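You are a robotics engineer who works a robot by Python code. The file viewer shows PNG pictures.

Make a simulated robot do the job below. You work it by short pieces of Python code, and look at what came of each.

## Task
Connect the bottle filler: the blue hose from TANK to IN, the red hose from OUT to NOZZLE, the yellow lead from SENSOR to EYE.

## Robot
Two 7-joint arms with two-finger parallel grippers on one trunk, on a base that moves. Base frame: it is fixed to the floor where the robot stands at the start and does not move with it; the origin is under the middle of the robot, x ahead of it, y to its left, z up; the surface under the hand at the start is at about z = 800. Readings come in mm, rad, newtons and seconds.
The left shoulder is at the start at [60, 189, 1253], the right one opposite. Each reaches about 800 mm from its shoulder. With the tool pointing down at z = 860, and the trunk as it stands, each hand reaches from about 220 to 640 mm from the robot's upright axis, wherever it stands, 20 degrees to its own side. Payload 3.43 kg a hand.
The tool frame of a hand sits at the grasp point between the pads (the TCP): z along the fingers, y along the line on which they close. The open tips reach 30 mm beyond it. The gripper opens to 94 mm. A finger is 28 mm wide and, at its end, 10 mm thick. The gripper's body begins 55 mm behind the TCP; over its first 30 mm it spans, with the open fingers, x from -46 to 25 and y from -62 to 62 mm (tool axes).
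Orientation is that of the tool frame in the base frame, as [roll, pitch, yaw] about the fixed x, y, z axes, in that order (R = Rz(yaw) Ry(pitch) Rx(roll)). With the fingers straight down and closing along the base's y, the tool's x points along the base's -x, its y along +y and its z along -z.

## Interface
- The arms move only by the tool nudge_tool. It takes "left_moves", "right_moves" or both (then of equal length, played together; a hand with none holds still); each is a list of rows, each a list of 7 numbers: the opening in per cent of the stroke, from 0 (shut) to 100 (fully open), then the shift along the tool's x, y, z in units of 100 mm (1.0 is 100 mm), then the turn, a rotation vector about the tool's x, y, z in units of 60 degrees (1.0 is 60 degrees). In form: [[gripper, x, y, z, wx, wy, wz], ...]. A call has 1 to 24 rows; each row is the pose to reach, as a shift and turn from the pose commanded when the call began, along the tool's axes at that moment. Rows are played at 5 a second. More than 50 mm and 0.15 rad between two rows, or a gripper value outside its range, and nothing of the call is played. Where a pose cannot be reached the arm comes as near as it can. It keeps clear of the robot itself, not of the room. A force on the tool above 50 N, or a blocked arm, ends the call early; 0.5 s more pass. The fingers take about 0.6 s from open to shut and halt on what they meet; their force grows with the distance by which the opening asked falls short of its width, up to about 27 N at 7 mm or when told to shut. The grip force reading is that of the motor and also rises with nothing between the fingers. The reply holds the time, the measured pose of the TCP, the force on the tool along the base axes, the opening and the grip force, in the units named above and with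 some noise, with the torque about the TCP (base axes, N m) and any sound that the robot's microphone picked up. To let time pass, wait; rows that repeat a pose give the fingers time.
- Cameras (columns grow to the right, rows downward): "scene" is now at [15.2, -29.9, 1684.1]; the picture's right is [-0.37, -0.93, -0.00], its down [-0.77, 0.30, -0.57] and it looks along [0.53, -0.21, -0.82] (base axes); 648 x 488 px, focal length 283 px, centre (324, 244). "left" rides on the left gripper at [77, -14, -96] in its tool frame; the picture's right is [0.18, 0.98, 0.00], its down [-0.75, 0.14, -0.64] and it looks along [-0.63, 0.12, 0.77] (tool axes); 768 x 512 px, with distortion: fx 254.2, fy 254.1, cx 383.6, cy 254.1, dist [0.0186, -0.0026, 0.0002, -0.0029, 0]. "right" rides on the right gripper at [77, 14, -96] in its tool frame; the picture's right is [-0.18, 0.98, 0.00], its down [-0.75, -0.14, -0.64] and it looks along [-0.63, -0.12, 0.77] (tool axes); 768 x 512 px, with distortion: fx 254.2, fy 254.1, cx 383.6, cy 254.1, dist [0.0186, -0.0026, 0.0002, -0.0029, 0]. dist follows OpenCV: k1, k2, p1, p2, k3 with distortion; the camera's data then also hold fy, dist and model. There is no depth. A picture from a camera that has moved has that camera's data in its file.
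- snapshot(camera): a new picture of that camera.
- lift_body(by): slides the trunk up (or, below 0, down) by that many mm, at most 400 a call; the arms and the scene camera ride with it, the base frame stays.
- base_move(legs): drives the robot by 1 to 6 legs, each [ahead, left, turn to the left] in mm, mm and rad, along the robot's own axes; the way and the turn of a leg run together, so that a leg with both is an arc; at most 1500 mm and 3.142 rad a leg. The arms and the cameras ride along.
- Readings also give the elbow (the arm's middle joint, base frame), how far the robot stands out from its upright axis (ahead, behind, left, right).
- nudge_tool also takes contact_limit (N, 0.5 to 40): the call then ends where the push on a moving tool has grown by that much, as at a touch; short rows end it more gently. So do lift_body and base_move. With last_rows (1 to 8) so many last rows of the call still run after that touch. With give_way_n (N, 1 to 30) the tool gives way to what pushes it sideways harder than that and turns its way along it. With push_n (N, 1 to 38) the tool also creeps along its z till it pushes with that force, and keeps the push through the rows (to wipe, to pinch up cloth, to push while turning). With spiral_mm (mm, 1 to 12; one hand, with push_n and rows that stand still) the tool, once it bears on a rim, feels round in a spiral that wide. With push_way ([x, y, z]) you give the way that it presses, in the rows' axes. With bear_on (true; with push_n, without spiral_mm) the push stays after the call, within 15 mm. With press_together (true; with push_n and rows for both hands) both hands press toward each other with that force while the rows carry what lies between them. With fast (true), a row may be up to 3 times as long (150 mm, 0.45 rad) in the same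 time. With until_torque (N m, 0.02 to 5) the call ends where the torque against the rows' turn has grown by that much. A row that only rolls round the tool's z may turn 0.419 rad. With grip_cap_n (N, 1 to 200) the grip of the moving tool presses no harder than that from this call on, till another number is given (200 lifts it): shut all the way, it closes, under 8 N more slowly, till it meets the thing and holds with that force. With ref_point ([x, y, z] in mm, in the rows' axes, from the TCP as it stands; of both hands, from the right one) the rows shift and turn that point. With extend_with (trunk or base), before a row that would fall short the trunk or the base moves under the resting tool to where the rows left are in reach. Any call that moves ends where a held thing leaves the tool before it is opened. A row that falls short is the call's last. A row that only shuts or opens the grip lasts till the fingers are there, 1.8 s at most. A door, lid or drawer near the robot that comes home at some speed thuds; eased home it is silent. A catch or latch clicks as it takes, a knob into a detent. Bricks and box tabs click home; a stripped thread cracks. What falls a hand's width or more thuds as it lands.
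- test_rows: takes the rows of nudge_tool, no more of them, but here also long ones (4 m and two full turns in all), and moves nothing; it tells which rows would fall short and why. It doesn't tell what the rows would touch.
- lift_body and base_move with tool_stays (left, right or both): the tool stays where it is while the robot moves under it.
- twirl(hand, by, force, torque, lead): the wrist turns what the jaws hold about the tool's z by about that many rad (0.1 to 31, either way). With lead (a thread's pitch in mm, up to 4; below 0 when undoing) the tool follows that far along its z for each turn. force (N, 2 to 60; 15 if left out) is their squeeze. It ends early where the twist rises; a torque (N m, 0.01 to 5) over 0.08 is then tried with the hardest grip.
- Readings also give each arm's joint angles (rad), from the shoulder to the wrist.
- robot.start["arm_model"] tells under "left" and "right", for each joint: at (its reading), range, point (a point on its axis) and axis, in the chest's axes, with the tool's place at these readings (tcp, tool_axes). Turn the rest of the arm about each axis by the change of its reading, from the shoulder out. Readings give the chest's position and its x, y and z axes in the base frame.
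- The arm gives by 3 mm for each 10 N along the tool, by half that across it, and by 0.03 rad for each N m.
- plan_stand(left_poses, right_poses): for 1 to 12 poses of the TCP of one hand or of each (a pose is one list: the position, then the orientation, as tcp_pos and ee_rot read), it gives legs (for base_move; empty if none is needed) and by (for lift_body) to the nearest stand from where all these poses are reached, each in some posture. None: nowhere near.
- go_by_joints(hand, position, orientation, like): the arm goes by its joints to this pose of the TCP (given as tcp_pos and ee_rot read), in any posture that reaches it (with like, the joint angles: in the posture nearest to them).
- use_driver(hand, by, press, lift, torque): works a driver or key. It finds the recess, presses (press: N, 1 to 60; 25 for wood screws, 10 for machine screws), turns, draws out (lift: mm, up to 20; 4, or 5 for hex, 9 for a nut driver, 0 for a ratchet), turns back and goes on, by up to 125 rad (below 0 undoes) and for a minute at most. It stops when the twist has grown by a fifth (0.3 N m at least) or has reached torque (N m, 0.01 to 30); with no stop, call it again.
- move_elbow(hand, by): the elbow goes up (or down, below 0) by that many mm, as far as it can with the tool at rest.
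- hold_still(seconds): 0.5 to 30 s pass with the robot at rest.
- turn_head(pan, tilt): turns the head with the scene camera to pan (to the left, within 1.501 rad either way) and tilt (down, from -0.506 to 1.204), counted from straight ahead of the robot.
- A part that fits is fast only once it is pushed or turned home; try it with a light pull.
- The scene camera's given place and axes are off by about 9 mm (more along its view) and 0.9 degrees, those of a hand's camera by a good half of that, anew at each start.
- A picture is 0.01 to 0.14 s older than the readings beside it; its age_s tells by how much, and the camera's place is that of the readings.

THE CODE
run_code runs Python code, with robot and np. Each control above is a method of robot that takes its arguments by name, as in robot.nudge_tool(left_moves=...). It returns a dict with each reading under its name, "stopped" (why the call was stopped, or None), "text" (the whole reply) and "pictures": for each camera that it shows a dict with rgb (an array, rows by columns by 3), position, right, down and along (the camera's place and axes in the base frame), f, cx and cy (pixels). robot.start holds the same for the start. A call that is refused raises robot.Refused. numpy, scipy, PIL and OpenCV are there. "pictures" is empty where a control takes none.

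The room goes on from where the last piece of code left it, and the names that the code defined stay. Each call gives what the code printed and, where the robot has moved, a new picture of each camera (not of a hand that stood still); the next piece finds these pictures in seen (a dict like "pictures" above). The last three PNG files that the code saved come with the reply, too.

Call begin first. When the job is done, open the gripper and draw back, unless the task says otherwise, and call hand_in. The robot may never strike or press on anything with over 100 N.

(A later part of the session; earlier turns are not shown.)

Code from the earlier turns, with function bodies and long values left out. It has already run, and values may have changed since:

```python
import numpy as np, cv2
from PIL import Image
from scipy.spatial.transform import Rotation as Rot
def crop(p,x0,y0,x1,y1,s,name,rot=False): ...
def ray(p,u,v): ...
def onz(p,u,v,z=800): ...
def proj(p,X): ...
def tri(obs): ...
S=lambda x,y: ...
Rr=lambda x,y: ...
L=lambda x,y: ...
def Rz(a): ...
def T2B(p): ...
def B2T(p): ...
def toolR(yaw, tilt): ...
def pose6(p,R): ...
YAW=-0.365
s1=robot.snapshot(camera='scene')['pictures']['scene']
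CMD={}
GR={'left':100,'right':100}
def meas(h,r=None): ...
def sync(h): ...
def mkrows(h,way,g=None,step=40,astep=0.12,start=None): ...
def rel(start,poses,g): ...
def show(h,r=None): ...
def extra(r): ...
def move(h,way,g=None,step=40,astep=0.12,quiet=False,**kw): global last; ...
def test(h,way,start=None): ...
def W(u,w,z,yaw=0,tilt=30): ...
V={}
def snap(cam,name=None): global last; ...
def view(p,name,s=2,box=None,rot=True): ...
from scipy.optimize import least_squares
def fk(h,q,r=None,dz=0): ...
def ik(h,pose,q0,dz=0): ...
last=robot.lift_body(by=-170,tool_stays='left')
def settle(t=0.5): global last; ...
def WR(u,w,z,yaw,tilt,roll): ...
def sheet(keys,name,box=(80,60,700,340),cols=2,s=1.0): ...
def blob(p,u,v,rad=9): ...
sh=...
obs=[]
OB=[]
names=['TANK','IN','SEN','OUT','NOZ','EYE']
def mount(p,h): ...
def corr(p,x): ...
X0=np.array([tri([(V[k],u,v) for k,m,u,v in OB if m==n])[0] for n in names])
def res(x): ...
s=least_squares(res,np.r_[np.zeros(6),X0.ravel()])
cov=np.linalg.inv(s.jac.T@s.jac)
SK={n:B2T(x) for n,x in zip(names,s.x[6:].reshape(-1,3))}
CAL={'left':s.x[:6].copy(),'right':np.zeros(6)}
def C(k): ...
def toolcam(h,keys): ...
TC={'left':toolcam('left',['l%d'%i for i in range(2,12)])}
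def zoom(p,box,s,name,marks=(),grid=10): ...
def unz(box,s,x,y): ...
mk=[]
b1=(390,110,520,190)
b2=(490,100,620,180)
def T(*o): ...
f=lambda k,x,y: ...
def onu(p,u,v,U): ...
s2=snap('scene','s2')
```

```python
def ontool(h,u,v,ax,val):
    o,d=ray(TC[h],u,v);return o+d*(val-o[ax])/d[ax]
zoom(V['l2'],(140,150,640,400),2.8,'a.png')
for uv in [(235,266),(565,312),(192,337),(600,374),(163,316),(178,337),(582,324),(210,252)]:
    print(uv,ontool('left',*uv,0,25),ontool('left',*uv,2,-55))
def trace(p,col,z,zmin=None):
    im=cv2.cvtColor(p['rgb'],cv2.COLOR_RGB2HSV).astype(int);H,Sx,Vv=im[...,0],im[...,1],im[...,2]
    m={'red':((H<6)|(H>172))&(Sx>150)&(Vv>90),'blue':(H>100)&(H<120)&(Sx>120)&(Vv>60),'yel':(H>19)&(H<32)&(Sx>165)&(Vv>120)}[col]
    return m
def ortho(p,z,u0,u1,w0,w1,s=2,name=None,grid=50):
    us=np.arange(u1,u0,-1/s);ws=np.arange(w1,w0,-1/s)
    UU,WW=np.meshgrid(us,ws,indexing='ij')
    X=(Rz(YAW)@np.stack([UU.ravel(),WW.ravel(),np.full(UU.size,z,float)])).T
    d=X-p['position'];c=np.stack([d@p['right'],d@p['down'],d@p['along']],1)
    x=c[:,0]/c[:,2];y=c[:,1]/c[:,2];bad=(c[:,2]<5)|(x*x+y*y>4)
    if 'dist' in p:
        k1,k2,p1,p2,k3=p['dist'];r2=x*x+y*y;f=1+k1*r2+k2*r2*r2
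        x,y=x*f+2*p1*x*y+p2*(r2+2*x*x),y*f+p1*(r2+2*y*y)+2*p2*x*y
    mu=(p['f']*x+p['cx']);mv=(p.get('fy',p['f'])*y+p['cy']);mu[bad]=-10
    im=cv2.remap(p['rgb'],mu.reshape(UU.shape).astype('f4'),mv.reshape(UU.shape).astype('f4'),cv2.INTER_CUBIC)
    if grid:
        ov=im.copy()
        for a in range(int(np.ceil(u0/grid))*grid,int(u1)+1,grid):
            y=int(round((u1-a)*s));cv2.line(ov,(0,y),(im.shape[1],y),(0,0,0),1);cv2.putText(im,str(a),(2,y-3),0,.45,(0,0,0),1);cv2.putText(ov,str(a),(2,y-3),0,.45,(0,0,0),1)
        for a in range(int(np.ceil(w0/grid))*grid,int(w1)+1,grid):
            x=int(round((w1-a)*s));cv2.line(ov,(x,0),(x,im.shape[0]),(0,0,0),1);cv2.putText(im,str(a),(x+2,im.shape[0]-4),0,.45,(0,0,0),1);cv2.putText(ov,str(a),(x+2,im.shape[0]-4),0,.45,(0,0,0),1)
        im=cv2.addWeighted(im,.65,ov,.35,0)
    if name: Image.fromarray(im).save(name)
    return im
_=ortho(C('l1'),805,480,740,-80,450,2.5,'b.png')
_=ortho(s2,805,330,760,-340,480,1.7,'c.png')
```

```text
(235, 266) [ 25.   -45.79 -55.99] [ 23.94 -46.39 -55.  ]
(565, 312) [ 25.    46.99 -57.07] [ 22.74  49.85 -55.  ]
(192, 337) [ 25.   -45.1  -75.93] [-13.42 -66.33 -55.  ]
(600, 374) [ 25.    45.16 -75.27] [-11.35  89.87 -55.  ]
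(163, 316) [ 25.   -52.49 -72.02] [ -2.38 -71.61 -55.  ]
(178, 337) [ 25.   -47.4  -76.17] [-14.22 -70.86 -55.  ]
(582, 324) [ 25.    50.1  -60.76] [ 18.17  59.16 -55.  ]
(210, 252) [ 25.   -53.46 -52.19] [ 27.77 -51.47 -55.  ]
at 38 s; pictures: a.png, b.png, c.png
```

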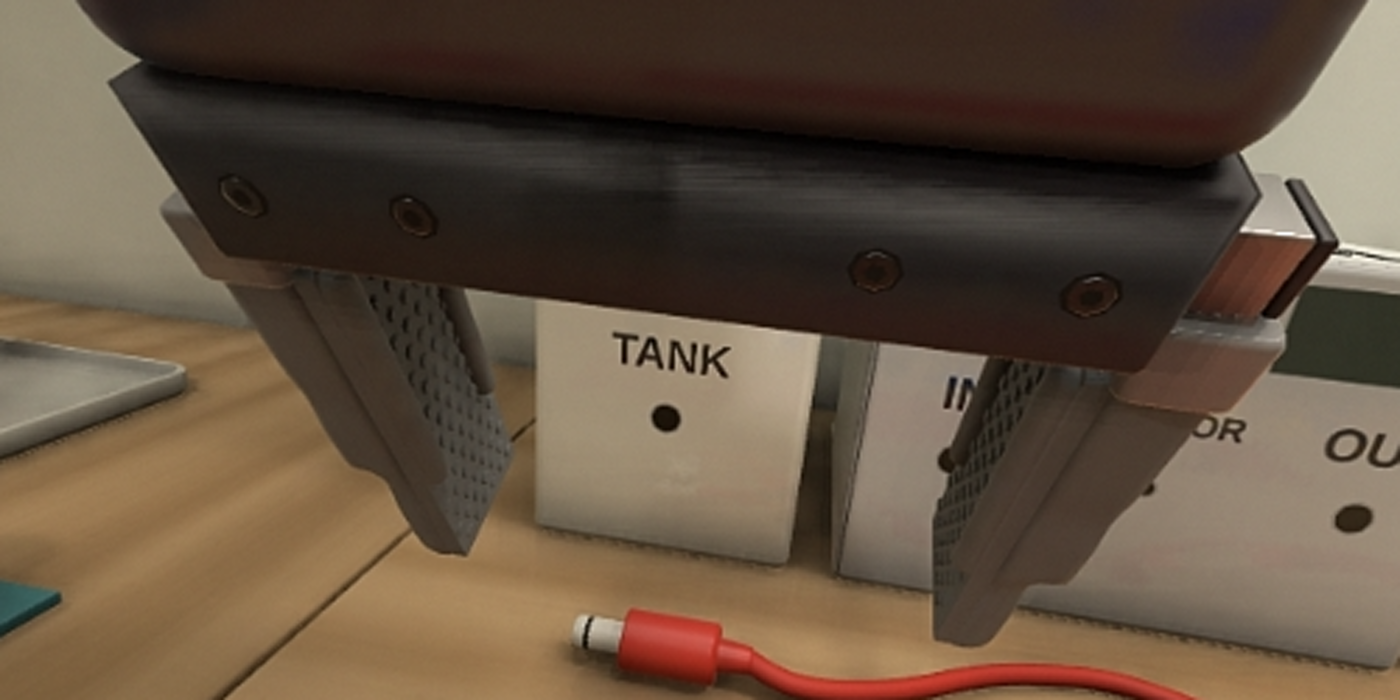

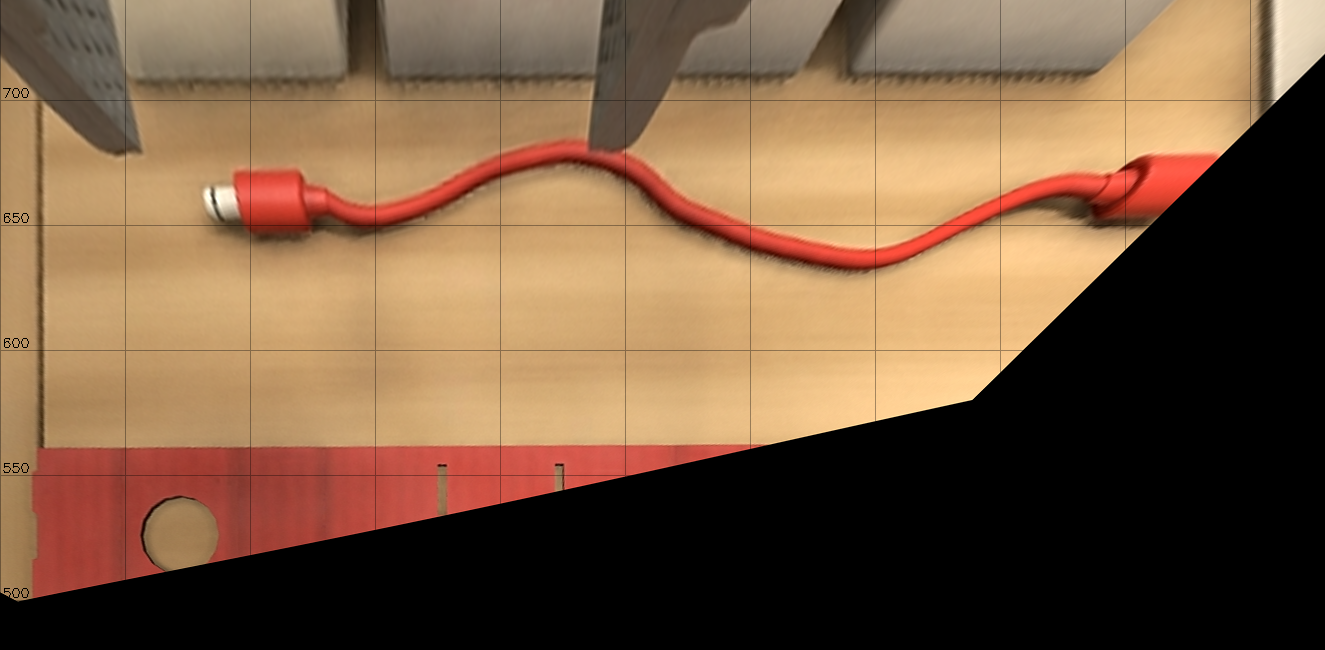

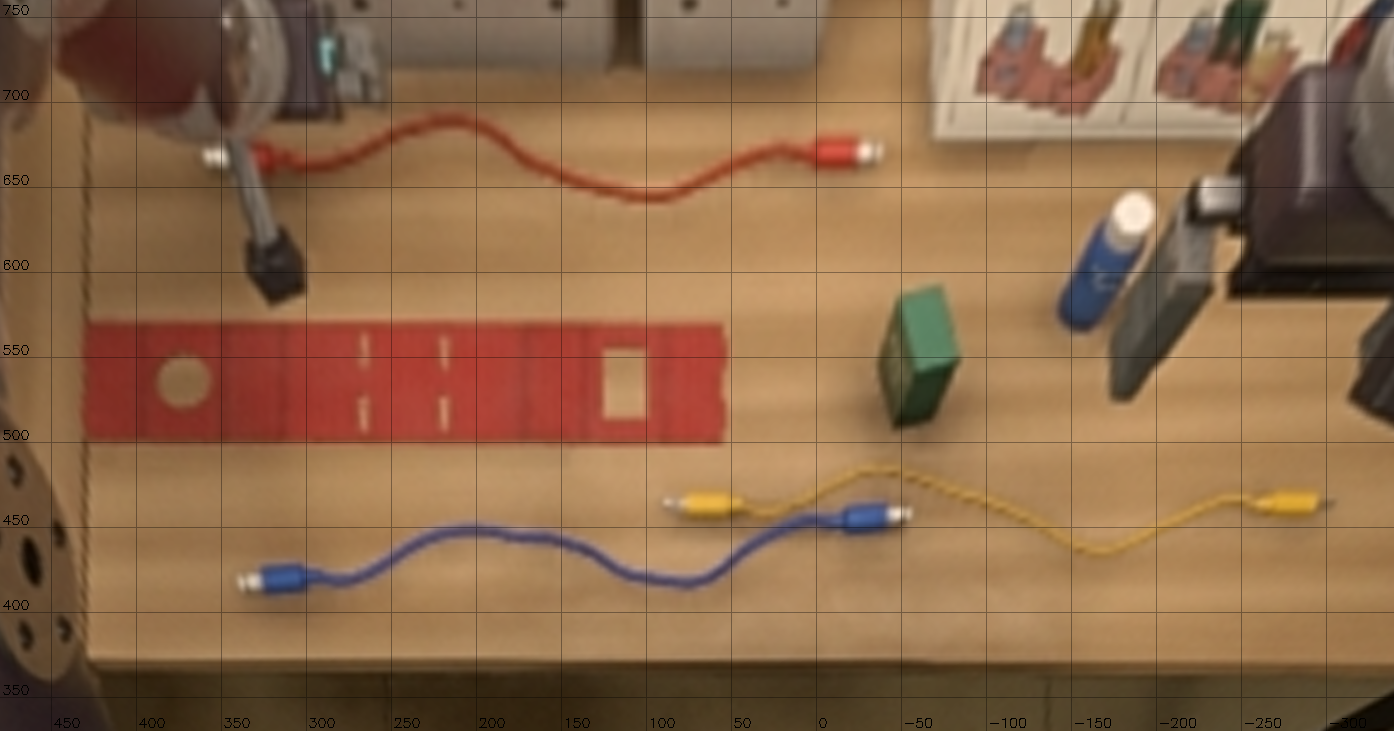

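```python
move('left',[W(590,310,900,0,25)],g=34,step=25)
test('left',[W(590,325,900,90,12),W(654,333,880,90,12),W(654,333,834,90,12)])
move('left',[W(590,325,900,90,12)],step=25,astep=0.1)
move('left',[W(640,333,880,90,12)],step=20)
settle();p=snap('left','r1')
_=ortho(C('r1'),808.6,610,700,290,400,10,'a.png',grid=10)
```

```text
>> left joints allow a turn about the tool's z of: [5.76, -2.967]
left T [590.4  311.78 901.3 ] z [ 0.43 -0.   -0.91] F [ 0.22 -0.02  0.2 ] M [-0.    0.04  0.02] open 31.6 gf 0.1 elb [ 361.  305. 1324.] q [0.024, 0.403, 0.642, 1.693, -0.349, -0.04, 0.318] stop None
every row is in reach
  >> left joints allow a turn about the tool's z of: [4.887, -1.222]
left T [588.66 326.43 902.  ] z [-0.    0.21 -0.98] F [ 0.21  0.29 -0.4 ] M [ 0.01  0.01 -0.03] open 31.6 gf 0.1 elb [ 367.  293. 1265.] q [-0.047, 0.387, 1.035, 0.908, -0.284, 0.845, 1.801] stop None
  >> left joints allow a turn about the tool's z of: [4.712, -1.222]
left T [639.33 333.9  881.8 ] z [ 0.    0.21 -0.98] F [ 0.38  0.68 -0.5 ] M [-0.01 -0.    0.  ] open 31.6 gf 0.1 elb [ 412.  296. 1234.] q [-0.026, 0.709, 0.73, 0.852, -0.278, 0.873, 1.77] stop None
at 44 s; pictures: scene, left, a.png
```

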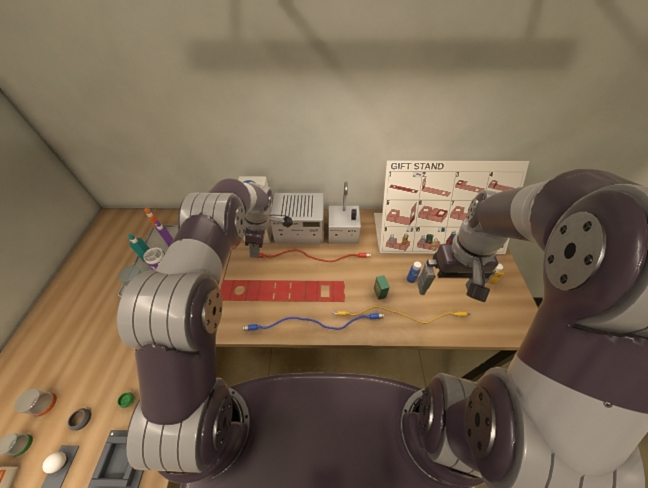

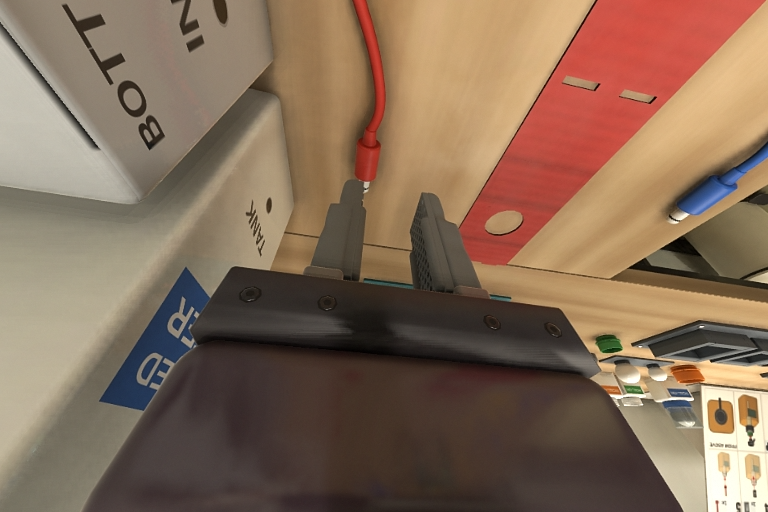

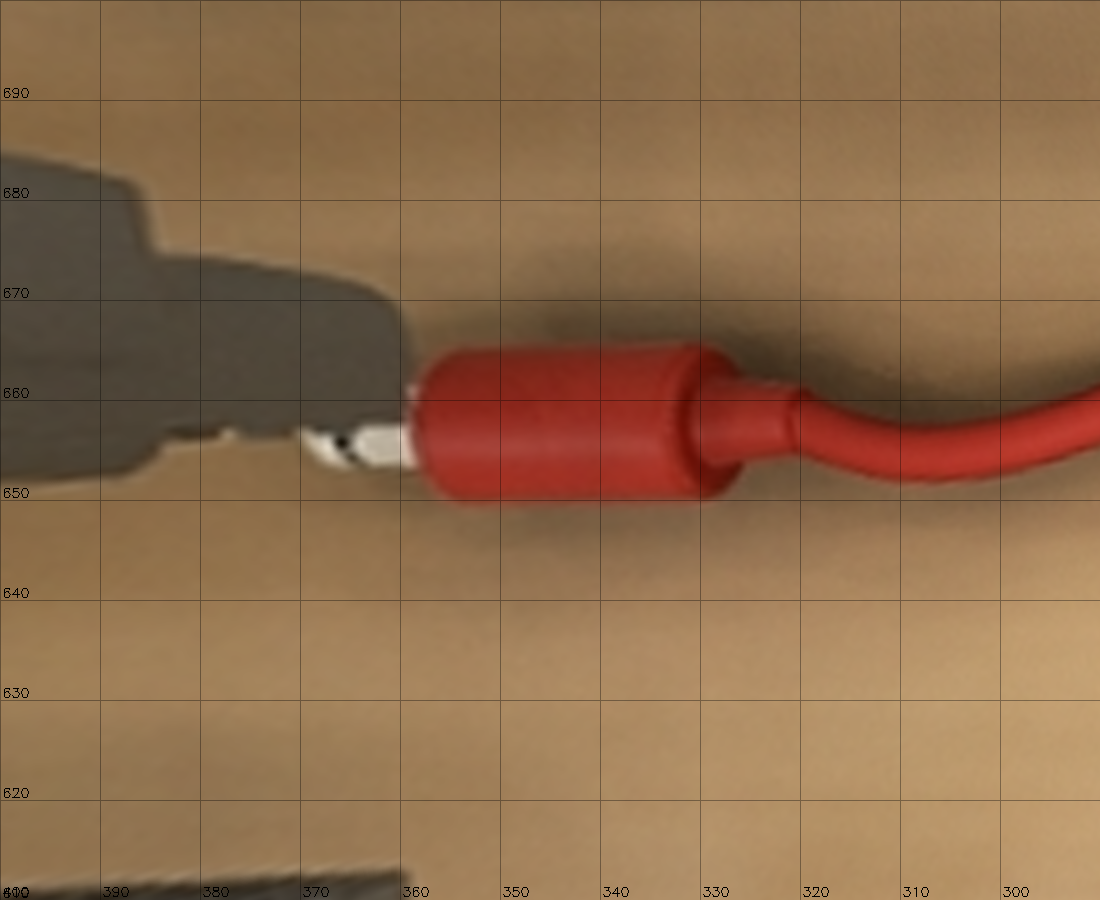

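```python
def grasp_pose(sh_u,sh_w,yaw,tilt,zt,gap=0.,clear=1.,roll=0.):
    # sh: centre of the plug's shoulder; the finger's front corner stays 'gap' behind it
    th=np.radians(tilt);d=Rz(np.radians(yaw))@[1,0,0]
    p=np.array([sh_u,sh_w,0.])-d*(gap+30*np.sin(th)+14*np.cos(th));p[2]=zt+clear+30*np.cos(th)+14*np.sin(th)
    R=toolR(np.radians(yaw),th);p=T2B(p)
    if roll:
        c=T2B([sh_u,sh_w,zt+7.5]);Q=Rot.from_rotvec(T2B(d)*np.radians(roll)).as_matrix()
        p=c+Q@(p-c);R=Q@R
    return p,R
def up(ps,dz): return ps[0]+np.array([0,0,dz]),ps[1]
def avg(h,n=4):
    global last
    ps=[];Rs=[];F=[]
    for i in range(n):
        settle();p,R=meas(h);ps.append(p);Rs.append(R);F.append(last[h+'_force'])
    return np.mean(ps,0),Rot.from_matrix(Rs).mean().as_matrix(),np.mean(F,0)
def servo(h,ps,n=2,tol=0.4,step=15):
    # go to ps, then trim the commanded pose till the measured one is there
    move(h,[ps],step=step,astep=0.1,quiet=True)
    for i in range(n):
        p,R,F=avg(h,3);e=ps[0]-p;dR=ps[1]@R.T
        if np.linalg.norm(e)<tol and Rot.from_matrix(dR).magnitude()<0.004: break
        if np.linalg.norm(e)>5: print('large error',e);break
        CMD[h]=(p,R); move(h,[ps],quiet=True)
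    p,R,F=avg(h,3);print('servo err',B2T(p-ps[0]),np.degrees(B2T(Rot.from_matrix(R@ps[1].T).as_rotvec())),'F',B2T(F))
    return p,R
G=grasp_pose(657.2,353,90,12,800,roll=-2)
servo('left',up(G,25))
p=snap('left','r2')
move('left',[up(G,6)],step=6,contact_limit=3)
if not last['stopped']:
    move('left',[up(G,-5)],step=1,contact_limit=2.5)
p,R,F=avg('left');print(B2T(p),B2T(F),[B2T(p+R@[14,y,30]) for y in(-18,18)])
```

```text
>> left joints allow a turn about the tool's z of: [4.712, -1.222]
  >> left joints allow a turn about the tool's z of: [4.712, -1.222]
  >> left joints allow a turn about the tool's z of: [4.712, -1.222]
servo err [-0.21  1.14  0.29] [-0.3  -0.33  0.01] F [ 0.76  0.15 -0.23]
  >> left joints allow a turn about the tool's z of: [4.712, -1.222]
left T [658.26 333.11 839.4 ] z [ 0.04  0.2  -0.98] F [0.2  1.15 0.4 ] M [ 0.04  0.01 -0.02] open 31.6 gf 0.0 elb [ 426.  295. 1199.] q [-0.024, 0.86, 0.7, 0.757, -0.284, 0.806, 1.787] stop None
  >> left joints allow a turn about the tool's z of: [4.712, -1.222]
  >> stopped in row 9 (left hand): the force on the tool changed by as much as was asked; the commanded pose now lies on the row's line, as far along as the tool got
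left T [657.5  332.29 831.8 ] z [ 0.04  0.2  -0.98] F [-0.42  0.27 -0.1 ] M [ 0.02 -0.02  0.05] open 31.6 gf 0.0 elb [ 425.  296. 1194.] q [-0.024, 0.878, 0.7, 0.75, -0.288, 0.798, 1.791] stop stopped in row 9 (left hand): the force on the tool changed by as much as was asked; the commanded pose now lies on the row's line, as far along as the tool got
[657.51 332.26 831.9 ] [-0.07 -0.3   0.2 ] [array([676.81, 324.64, 800.44]), array([640.84, 324.63, 798.98])]
at 57 s; pictures: scene, left
```

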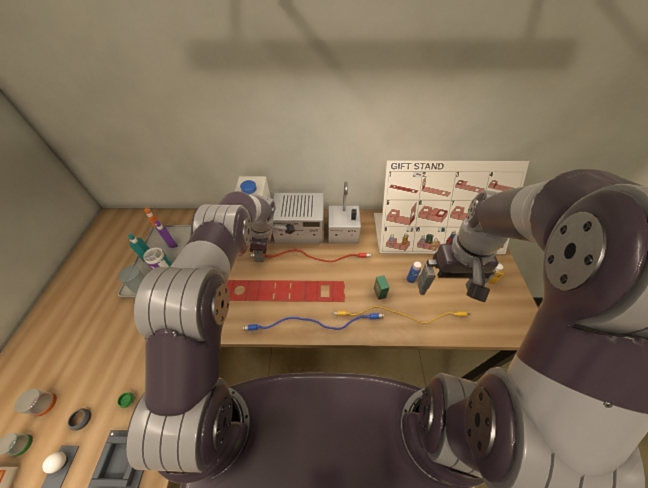

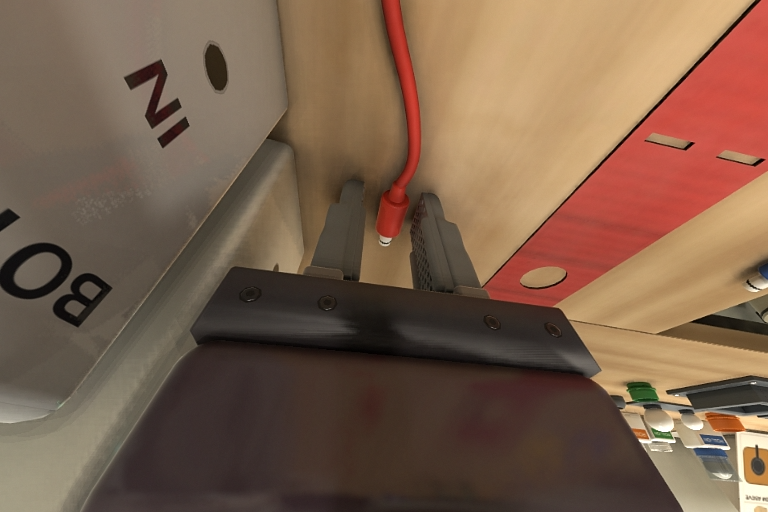

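```python
ZT=799.3
def grip(h,g,n=2,**kw):
    global last
    GR[h]=g
    last=robot.nudge_tool(**{h+'_moves':[[g,0,0,0,0,0,0]]*n},**kw);extra(last);show(h)
def extra(r):
    for l in r['text'].split('\n'):
        if not l.startswith(('clock','left_','right_','trunk travel','robot x','stands out','chest','head pan','left joints allow','right joints allow')): print('  >>',l)
def shift(h,d,**kw):
    return move(h,[(CMD[h][0]+T2B(d),CMD[h][1])],**kw)
shift('left',[0,0,1.0])
snap('left','r3')
grip('left',0,n=4)
settle();snap('left','r4')
shift('left',[-15,-5,35],step=10)
settle();snap('left','r5')
bx=(330,130,470,290)
Image.fromarray(np.hstack([zoom(V[k],bx,3,None) for k in('r3','r4','r5')])).save('a.png')
```

```text
left T [656.99 332.52 834.4 ] z [ 0.04  0.2  -0.98] F [0.2  0.61 0.5 ] M [0.01 0.   0.02] open 31.6 gf 0.0 elb [ 429.  297. 1196.] q [-0.026, 0.873, 0.7, 0.752, -0.288, 0.798, 1.791] stop None
left T [656.72 332.95 834.3 ] z [ 0.04  0.21 -0.98] F [-0.42  0.27  0.2 ] M [-0.04 -0.   -0.03] open 14.5 gf 26.5 elb [ 429.  297. 1196.] q [-0.026, 0.874, 0.7, 0.75, -0.295, 0.801, 1.798] stop None
left T [640.07 329.16 869.7 ] z [ 0.04  0.21 -0.98] F [-0.15  1.23 -0.8 ] M [ 0.02 -0.    0.02] open 14.5 gf 27.1 elb [ 410.  294. 1230.] q [-0.038, 0.712, 0.756, 0.859, -0.295, 0.803, 1.808] stop None
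at 60 s; pictures: scene, left, a.png
```

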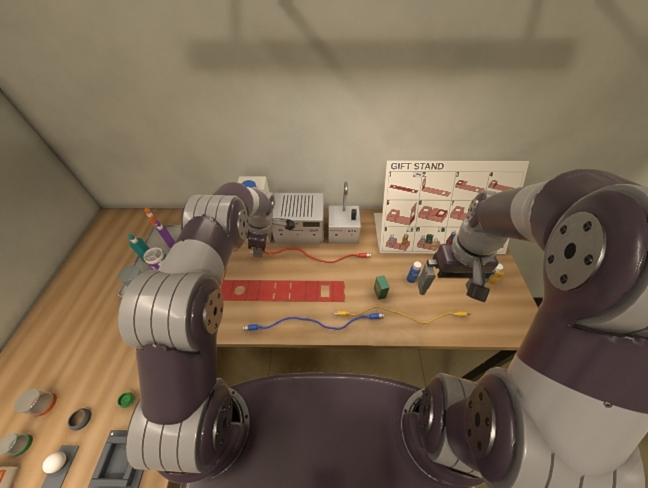

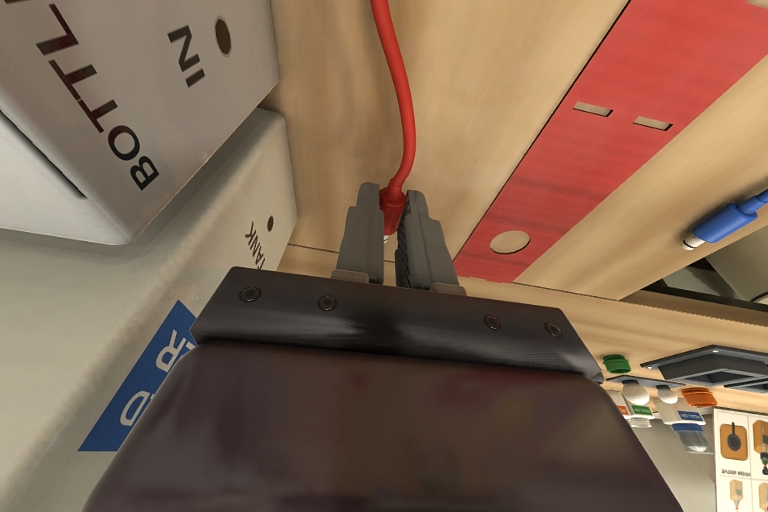

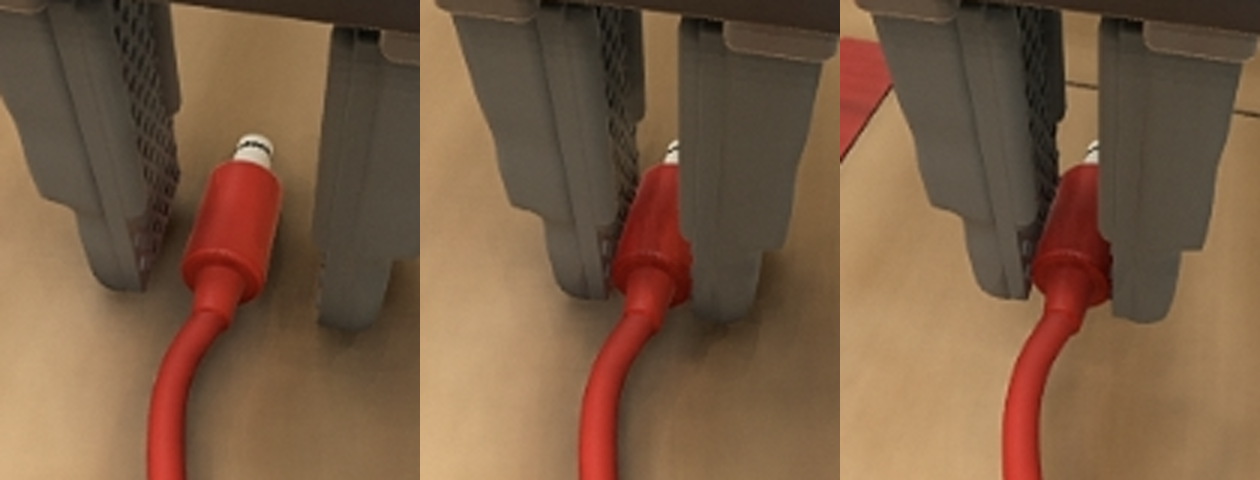

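```python
move('left',[W(615,300,885,75,12),W(610,255,890,45,12)],step=15,astep=0.1)
settle();p=snap('scene','s3');_=ortho(p,805,330,760,-340,480,1.7,'a.png')
```

```text
left T [608.25 255.55 891.1 ] z [ 0.15  0.15 -0.98] F [ 0.11 -0.28 -0.1 ] M [ 0.01 -0.04  0.03] open 14.5 gf 27.1 elb [ 378.  258. 1275.] q [-0.183, 0.478, 0.85, 1.101, -0.309, 0.614, 1.21] stop None
at 63 s; pictures: scene, left, a.png
```

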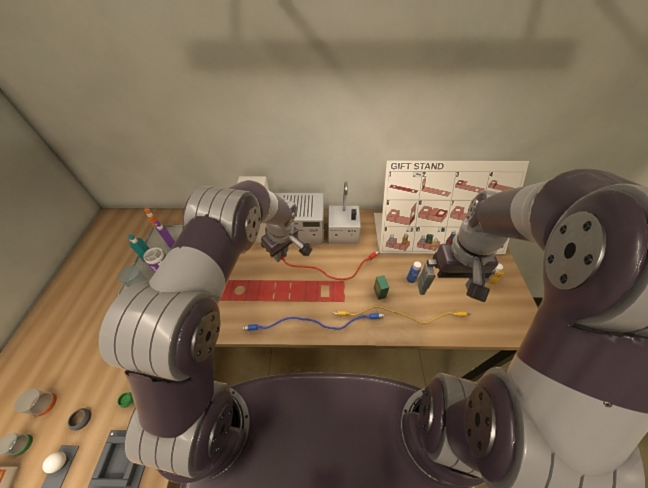

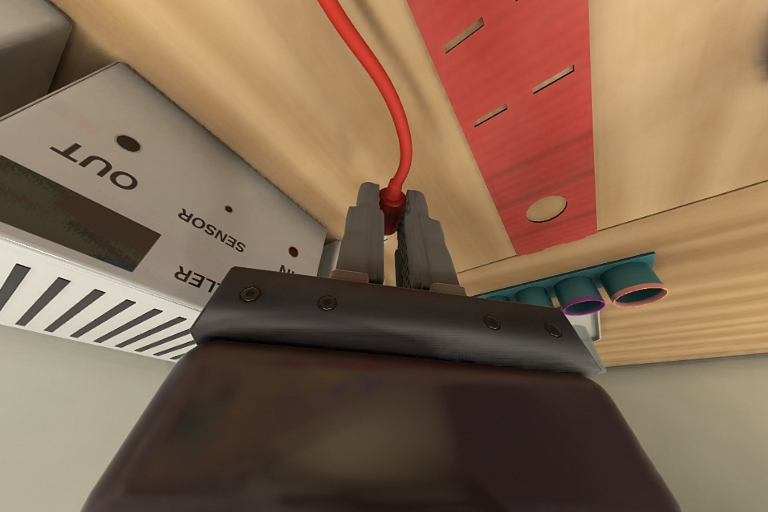

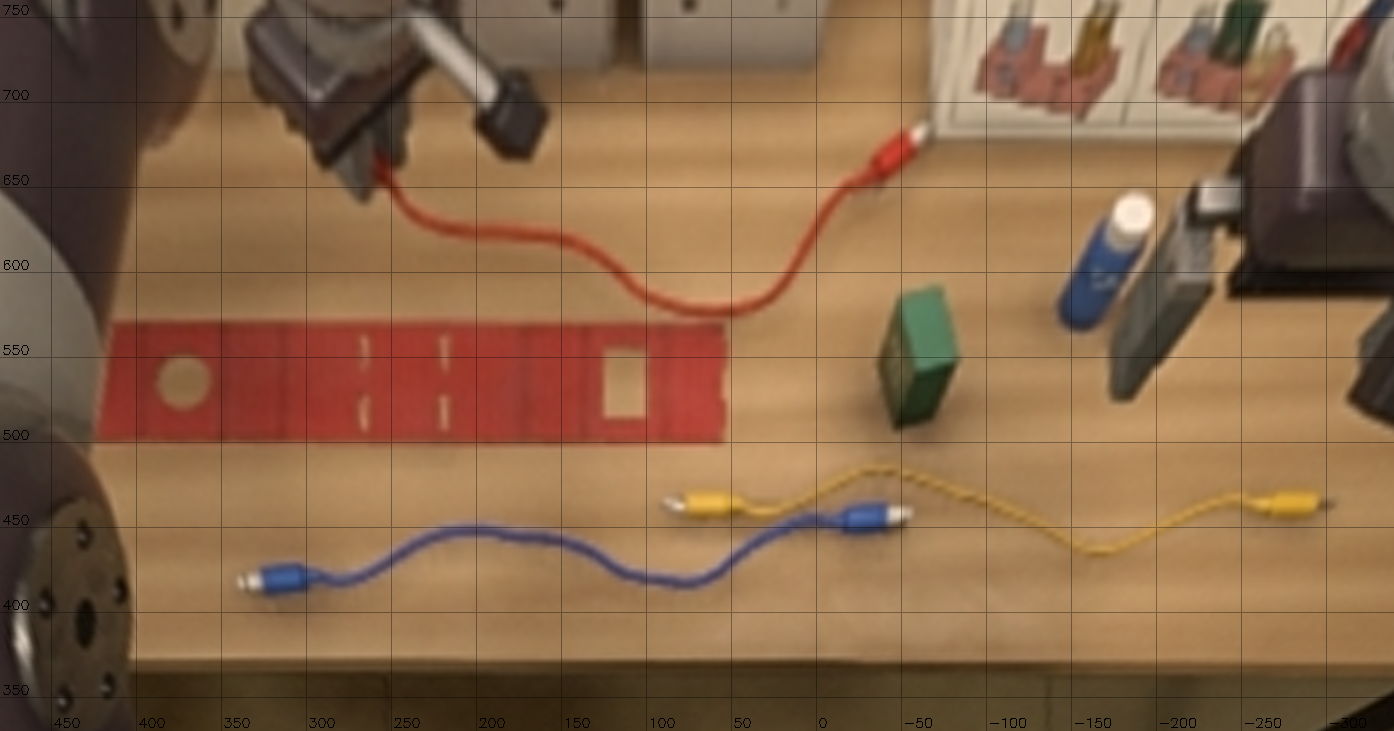

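```python
move('left',[W(600,290,930,70,12),W(590,345,950,80,12)],step=12,astep=0.1)
settle();p=snap('scene','s4');_=ortho(p,805,330,760,-340,480,1.7,'a.png')
```

```text
left T [589.71 345.24 952.4 ] z [ 0.03  0.21 -0.98] F [-0.03 -0.76 -0.6 ] M [ 0.01  0.01 -0.01] open 14.5 gf 26.6 elb [ 358.  301. 1316.] q [-0.003, 0.339, 0.819, 1.155, -0.293, 0.813, 1.593] stop None
at 66 s; pictures: scene, left, a.png
```

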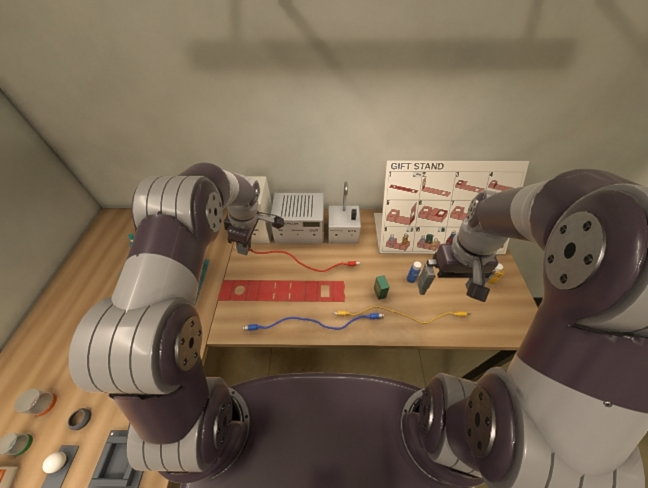

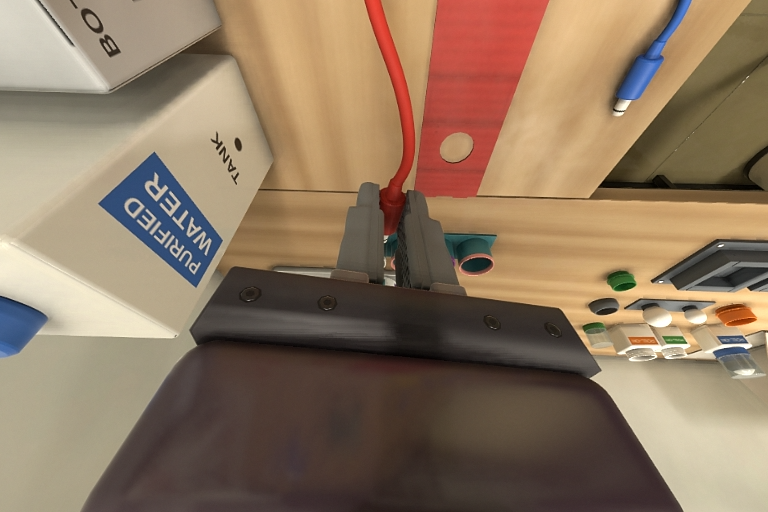

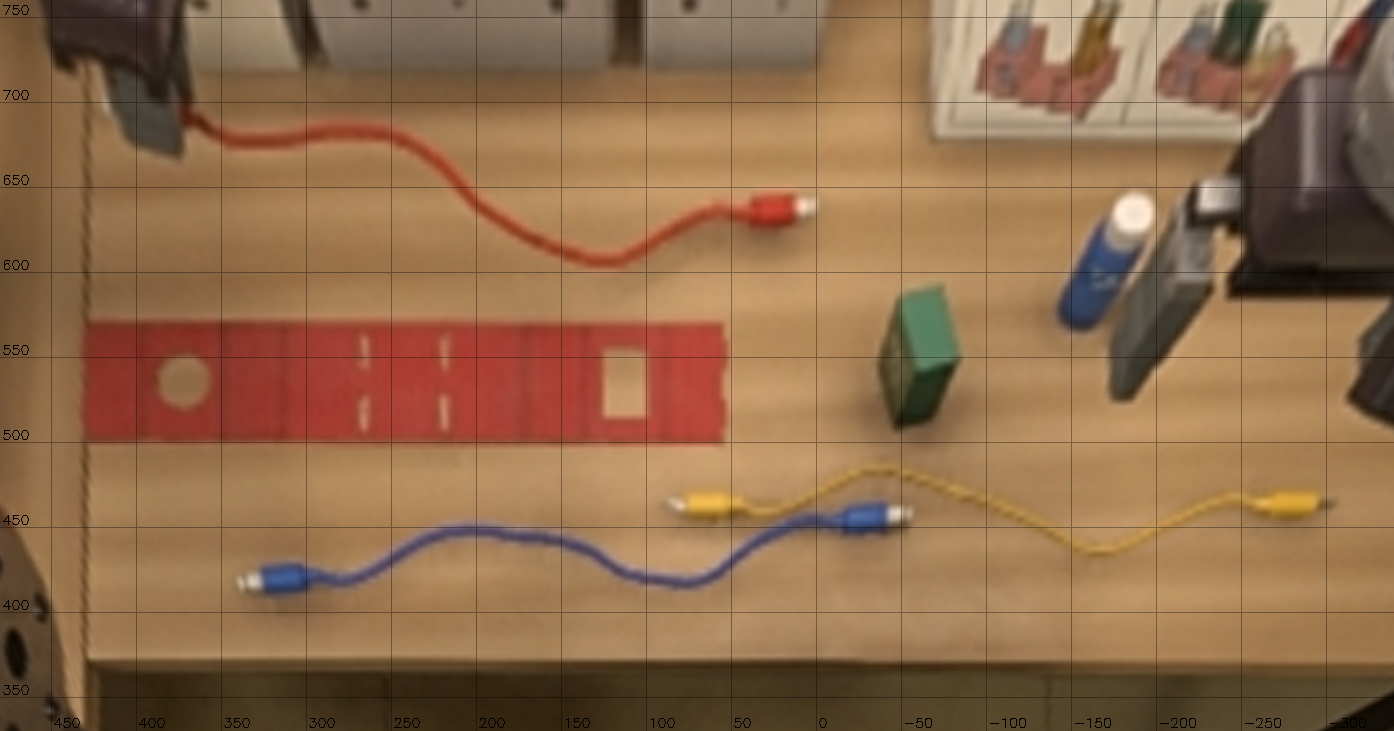

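```python
move('left',[W(605,280,930,70,12),W(615,215,900,60,12),W(618,200,850,60,12)],step=10,astep=0.1)
settle();p=snap('scene','s5');_=ortho(p,805,330,760,-340,480,1.7,'a.png')
```

```text
left T [616.5  201.75 850.  ] z [ 0.1   0.19 -0.98] F [ 0.76 -0.03 -0.1 ] M [ 0.   -0.01  0.02] open 14.5 gf 27.3 elb [ 400.  222. 1232.] q [-0.304, 0.696, 0.78, 0.941, -0.326, 0.707, 1.593] stop None
at 71 s; pictures: scene, left, a.png
```

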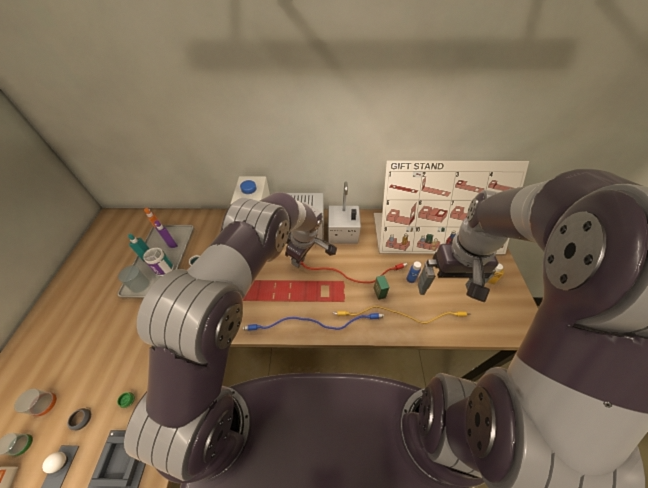

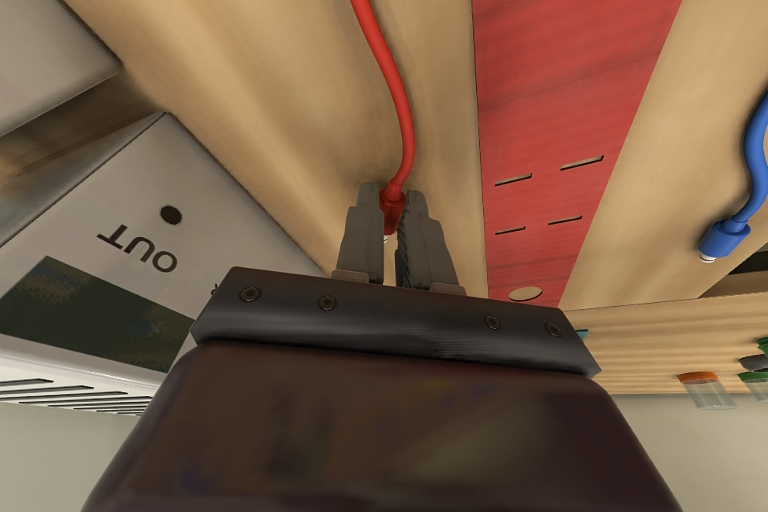

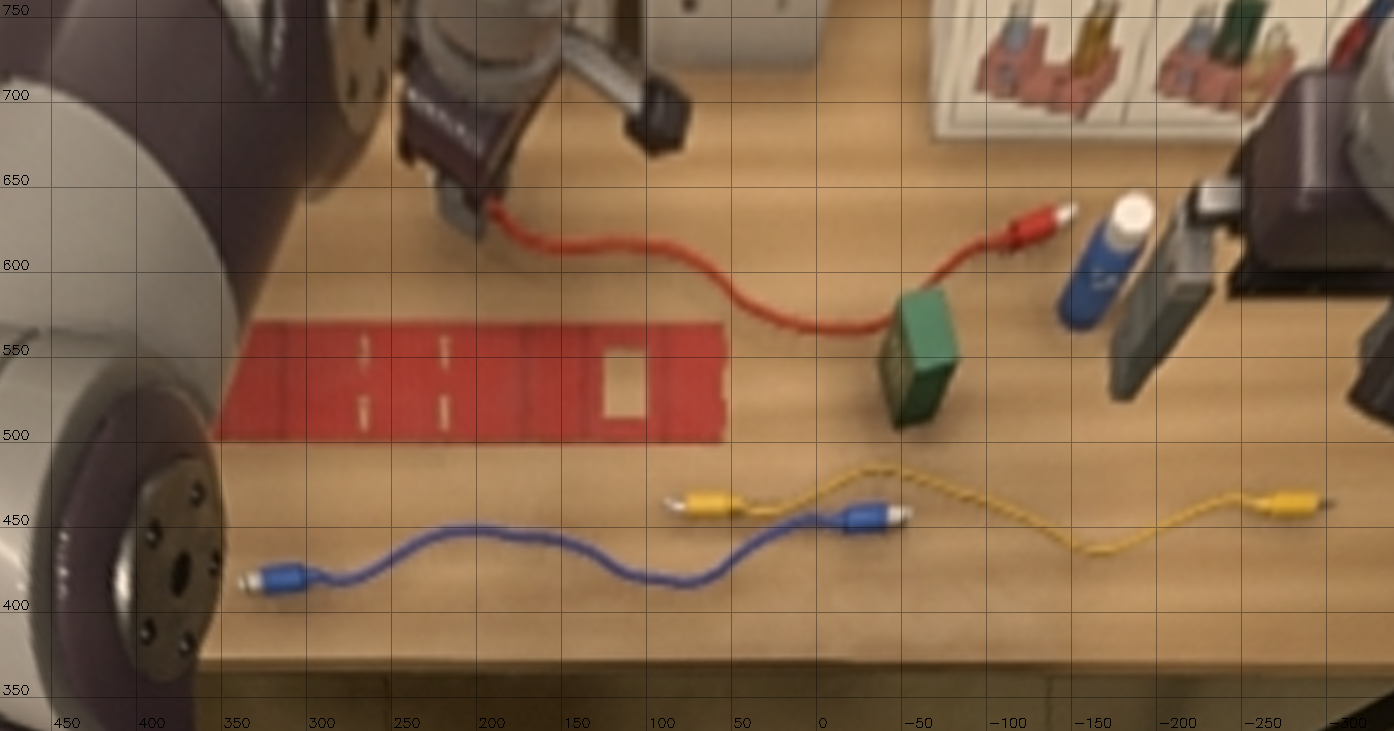

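```python
move('left',[W(622,212,845,68,12)],step=8,astep=0.05)
move('left',[W(622,212,834.5,68,12)],step=4,contact_limit=3)
grip('left',36,n=3)
shift('left',[0,0,60],step=15)
move('left',[W(520,260,960,80,12)],step=25)
settle();p=snap('scene','s6');_=ortho(p,805,330,760,-340,480,1.7,'a.png')
for dz in (0,60,120):
  for du in (0,70):
    out=[]
    for ps in (W(690-du,267,872,0,20),W(690-du,267,872,0,30),W(690-du,83,872,0,15),W(447-du,-20,833,-90,15),W(620-du,-110,833,-75,15),W(455-du,-275,833,-90,15)):
        q,e=ik('right',ps,np.array([0,.6,.6,1.,0,.5,0]),dz); out.append((q.round(2).tolist(),round(e,1)))
    print(dz,du,*out,sep='\n  ')
```

```text
left T [621.07 212.49 846.8 ] z [ 0.08  0.2  -0.98] F [-0.45  0.04  0.5 ] M [ 0.02 -0.02  0.01] open 14.5 gf 27.2 elb [ 406.  228. 1224.] q [-0.281, 0.731, 0.763, 0.908, -0.319, 0.744, 1.698] stop None
left T [622.83 212.63 835.1 ] z [ 0.08  0.2  -0.98] F [ 0.12 -0.6  -0.7 ] M [0.01 0.   0.01] open 14.5 gf 27.0 elb [ 404.  229. 1216.] q [-0.279, 0.768, 0.759, 0.887, -0.323, 0.731, 1.702] stop None
left T [622.66 212.24 835.2 ] z [ 0.07  0.2  -0.98] F [ 0.54 -0.01  0.1 ] M [0.02 0.01 0.01] open 33.6 gf 0.1 elb [ 404.  229. 1216.] q [-0.281, 0.77, 0.757, 0.887, -0.323, 0.733, 1.702] stop None
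left T [621.82 211.92 895.2 ] z [ 0.08  0.2  -0.98] F [ 0.61 -0.2  -0.4 ] M [-0.03  0.01 -0.02] open 33.6 gf 0.0 elb [ 392.  233. 1256.] q [-0.281, 0.627, 0.737, 0.96, -0.295, 0.819, 1.663] stop None
left T [518.26 262.16 960.  ] z [ 0.03  0.21 -0.98] F [ 0.07  0.67 -0.9 ] M [ 0.01  0.01 -0.03] open 33.6 gf 0.0 elb [ 312.  264. 1340.] q [-0.227, 0.098, 0.918, 1.403, -0.311, 0.756, 1.841] stop None
0
  0
  ([-0.62, 1.49, -0.11, 0.58, -0.26, 0.91, 0.76], np.float64(0.0))
  ([-0.66, 1.3, 0.04, 0.84, -0.56, 0.62, 1.07], np.float64(0.0))
  ([-0.31, 1.07, 0.08, 1.2, -0.16, 0.54, 0.44], np.float64(0.0))
  ([-0.35, 0.25, 1.14, 1.44, -0.56, 0.47, 2.45], np.float64(0.0))
  ([-0.03, 1.01, 0.12, 1.49, -0.53, 0.52, 1.81], np.float64(0.0))
  ([0.45, 0.3, 1.12, 1.35, -0.76, 0.35, 1.84], np.float64(0.0))
0
  70
  ([-0.7, 1.14, 0.06, 1.11, -0.4, 0.61, 1.01], np.float64(0.0))
  ([-0.74, 1.06, 0.15, 1.2, -0.85, 0.47, 1.47], np.float64(0.0))
  ([-0.36, 0.67, 0.59, 1.25, -0.24, 0.4, 0.58], np.float64(0.0))
  ([-0.44, 0.05, 1.29, 1.62, -0.68, 0.38, 2.68], np.float64(0.0))
  ([-0.04, 0.55, 0.81, 1.36, -0.63, 0.44, 1.93], np.float64(0.0))
  ([0.56, 0.11, 1.25, 1.55, -1.16, 0.24, 2.16], np.float64(0.0))
60
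  0
  ([-0.62, 1.78, -0.21, 0.34, -0.25, 0.95, 0.75], np.float64(1.5))
  ([-0.66, 1.48, 0.02, 0.7, -0.58, 0.6, 1.1], np.float64(0.0))
  ([-0.31, 1.2, 0.12, 1.11, -0.18, 0.47, 0.47], np.float64(0.0))
  ([-0.35, 0.39, 1.29, 1.2, -0.63, 0.43, 2.52], np.float64(0.0))
  ([-0.03, 1.15, 0.18, 1.36, -0.59, 0.47, 1.88], np.float64(0.0))
  ([0.45, 0.45, 1.25, 1.13, -0.88, 0.31, 1.97], np.float64(0.0))
60
  70
  ([-0.7, 1.28, 0.08, 1.01, -0.44, 0.55, 1.06], np.float64(0.0))
  ([-0.74, 1.19, 0.22, 1.07, -0.93, 0.44, 1.57], np.float64(0.0))
  ([-0.36, 0.71, 0.9, 0.9, -0.24, 0.39, 0.58], np.float64(0.0))
  ([-0.44, 0.82, 0.5, 2.04, 1.17, -0.26, 0.88], np.float64(0.0))
  ([-0.04, 0.63, 1.05, 1.05, -0.64, 0.44, 1.94], np.float64(0.0))
  ([0.56, 0.27, 1.41, 1.3, -1.41, 0.23, 2.42], np.float64(0.0))
120
  0
  ([-0.62, 1.88, -0.22, 0.34, -0.27, 0.82, 0.78], np.float64(9.8))
  ([-0.66, 1.81, -0.13, 0.43, -0.52, 0.67, 1.02], np.float64(0.0))
  ([-0.31, 1.37, 0.13, 0.96, -0.19, 0.44, 0.48], np.float64(0.0))
  ([-0.35, 1.19, 0.2, 1.85, 1.56, -0.25, 0.38], np.float64(0.0))
  ([-0.03, 1.3, 0.25, 1.16, -0.62, 0.45, 1.91], np.float64(0.0))
  ([0.45, 0.66, 1.3, 0.91, -0.98, 0.29, 2.07], np.float64(0.0))
120
  70
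  ([-0.7, 1.46, 0.07, 0.85, -0.45, 0.53, 1.08], np.float64(0.0))
  ([-0.74, 1.35, 0.25, 0.88, -0.96, 0.43, 1.6], np.float64(0.0))
  ([-0.36, 0.88, 0.97, 0.69, -0.26, 0.37, 0.6], np.float64(0.0))
  ([-0.44, 1.13, 0.32, 2.0, 0.87, -0.31, 1.19], np.float64(0.0))
  ([-0.04, 0.82, 1.11, 0.81, -0.67, 0.42, 1.97], np.float64(0.0))
  ([0.56, 1.1, 0.37, 1.89, 0.57, -0.42, 0.48], np.float64(0.0))
at 78 s; pictures: scene, left, a.png
```

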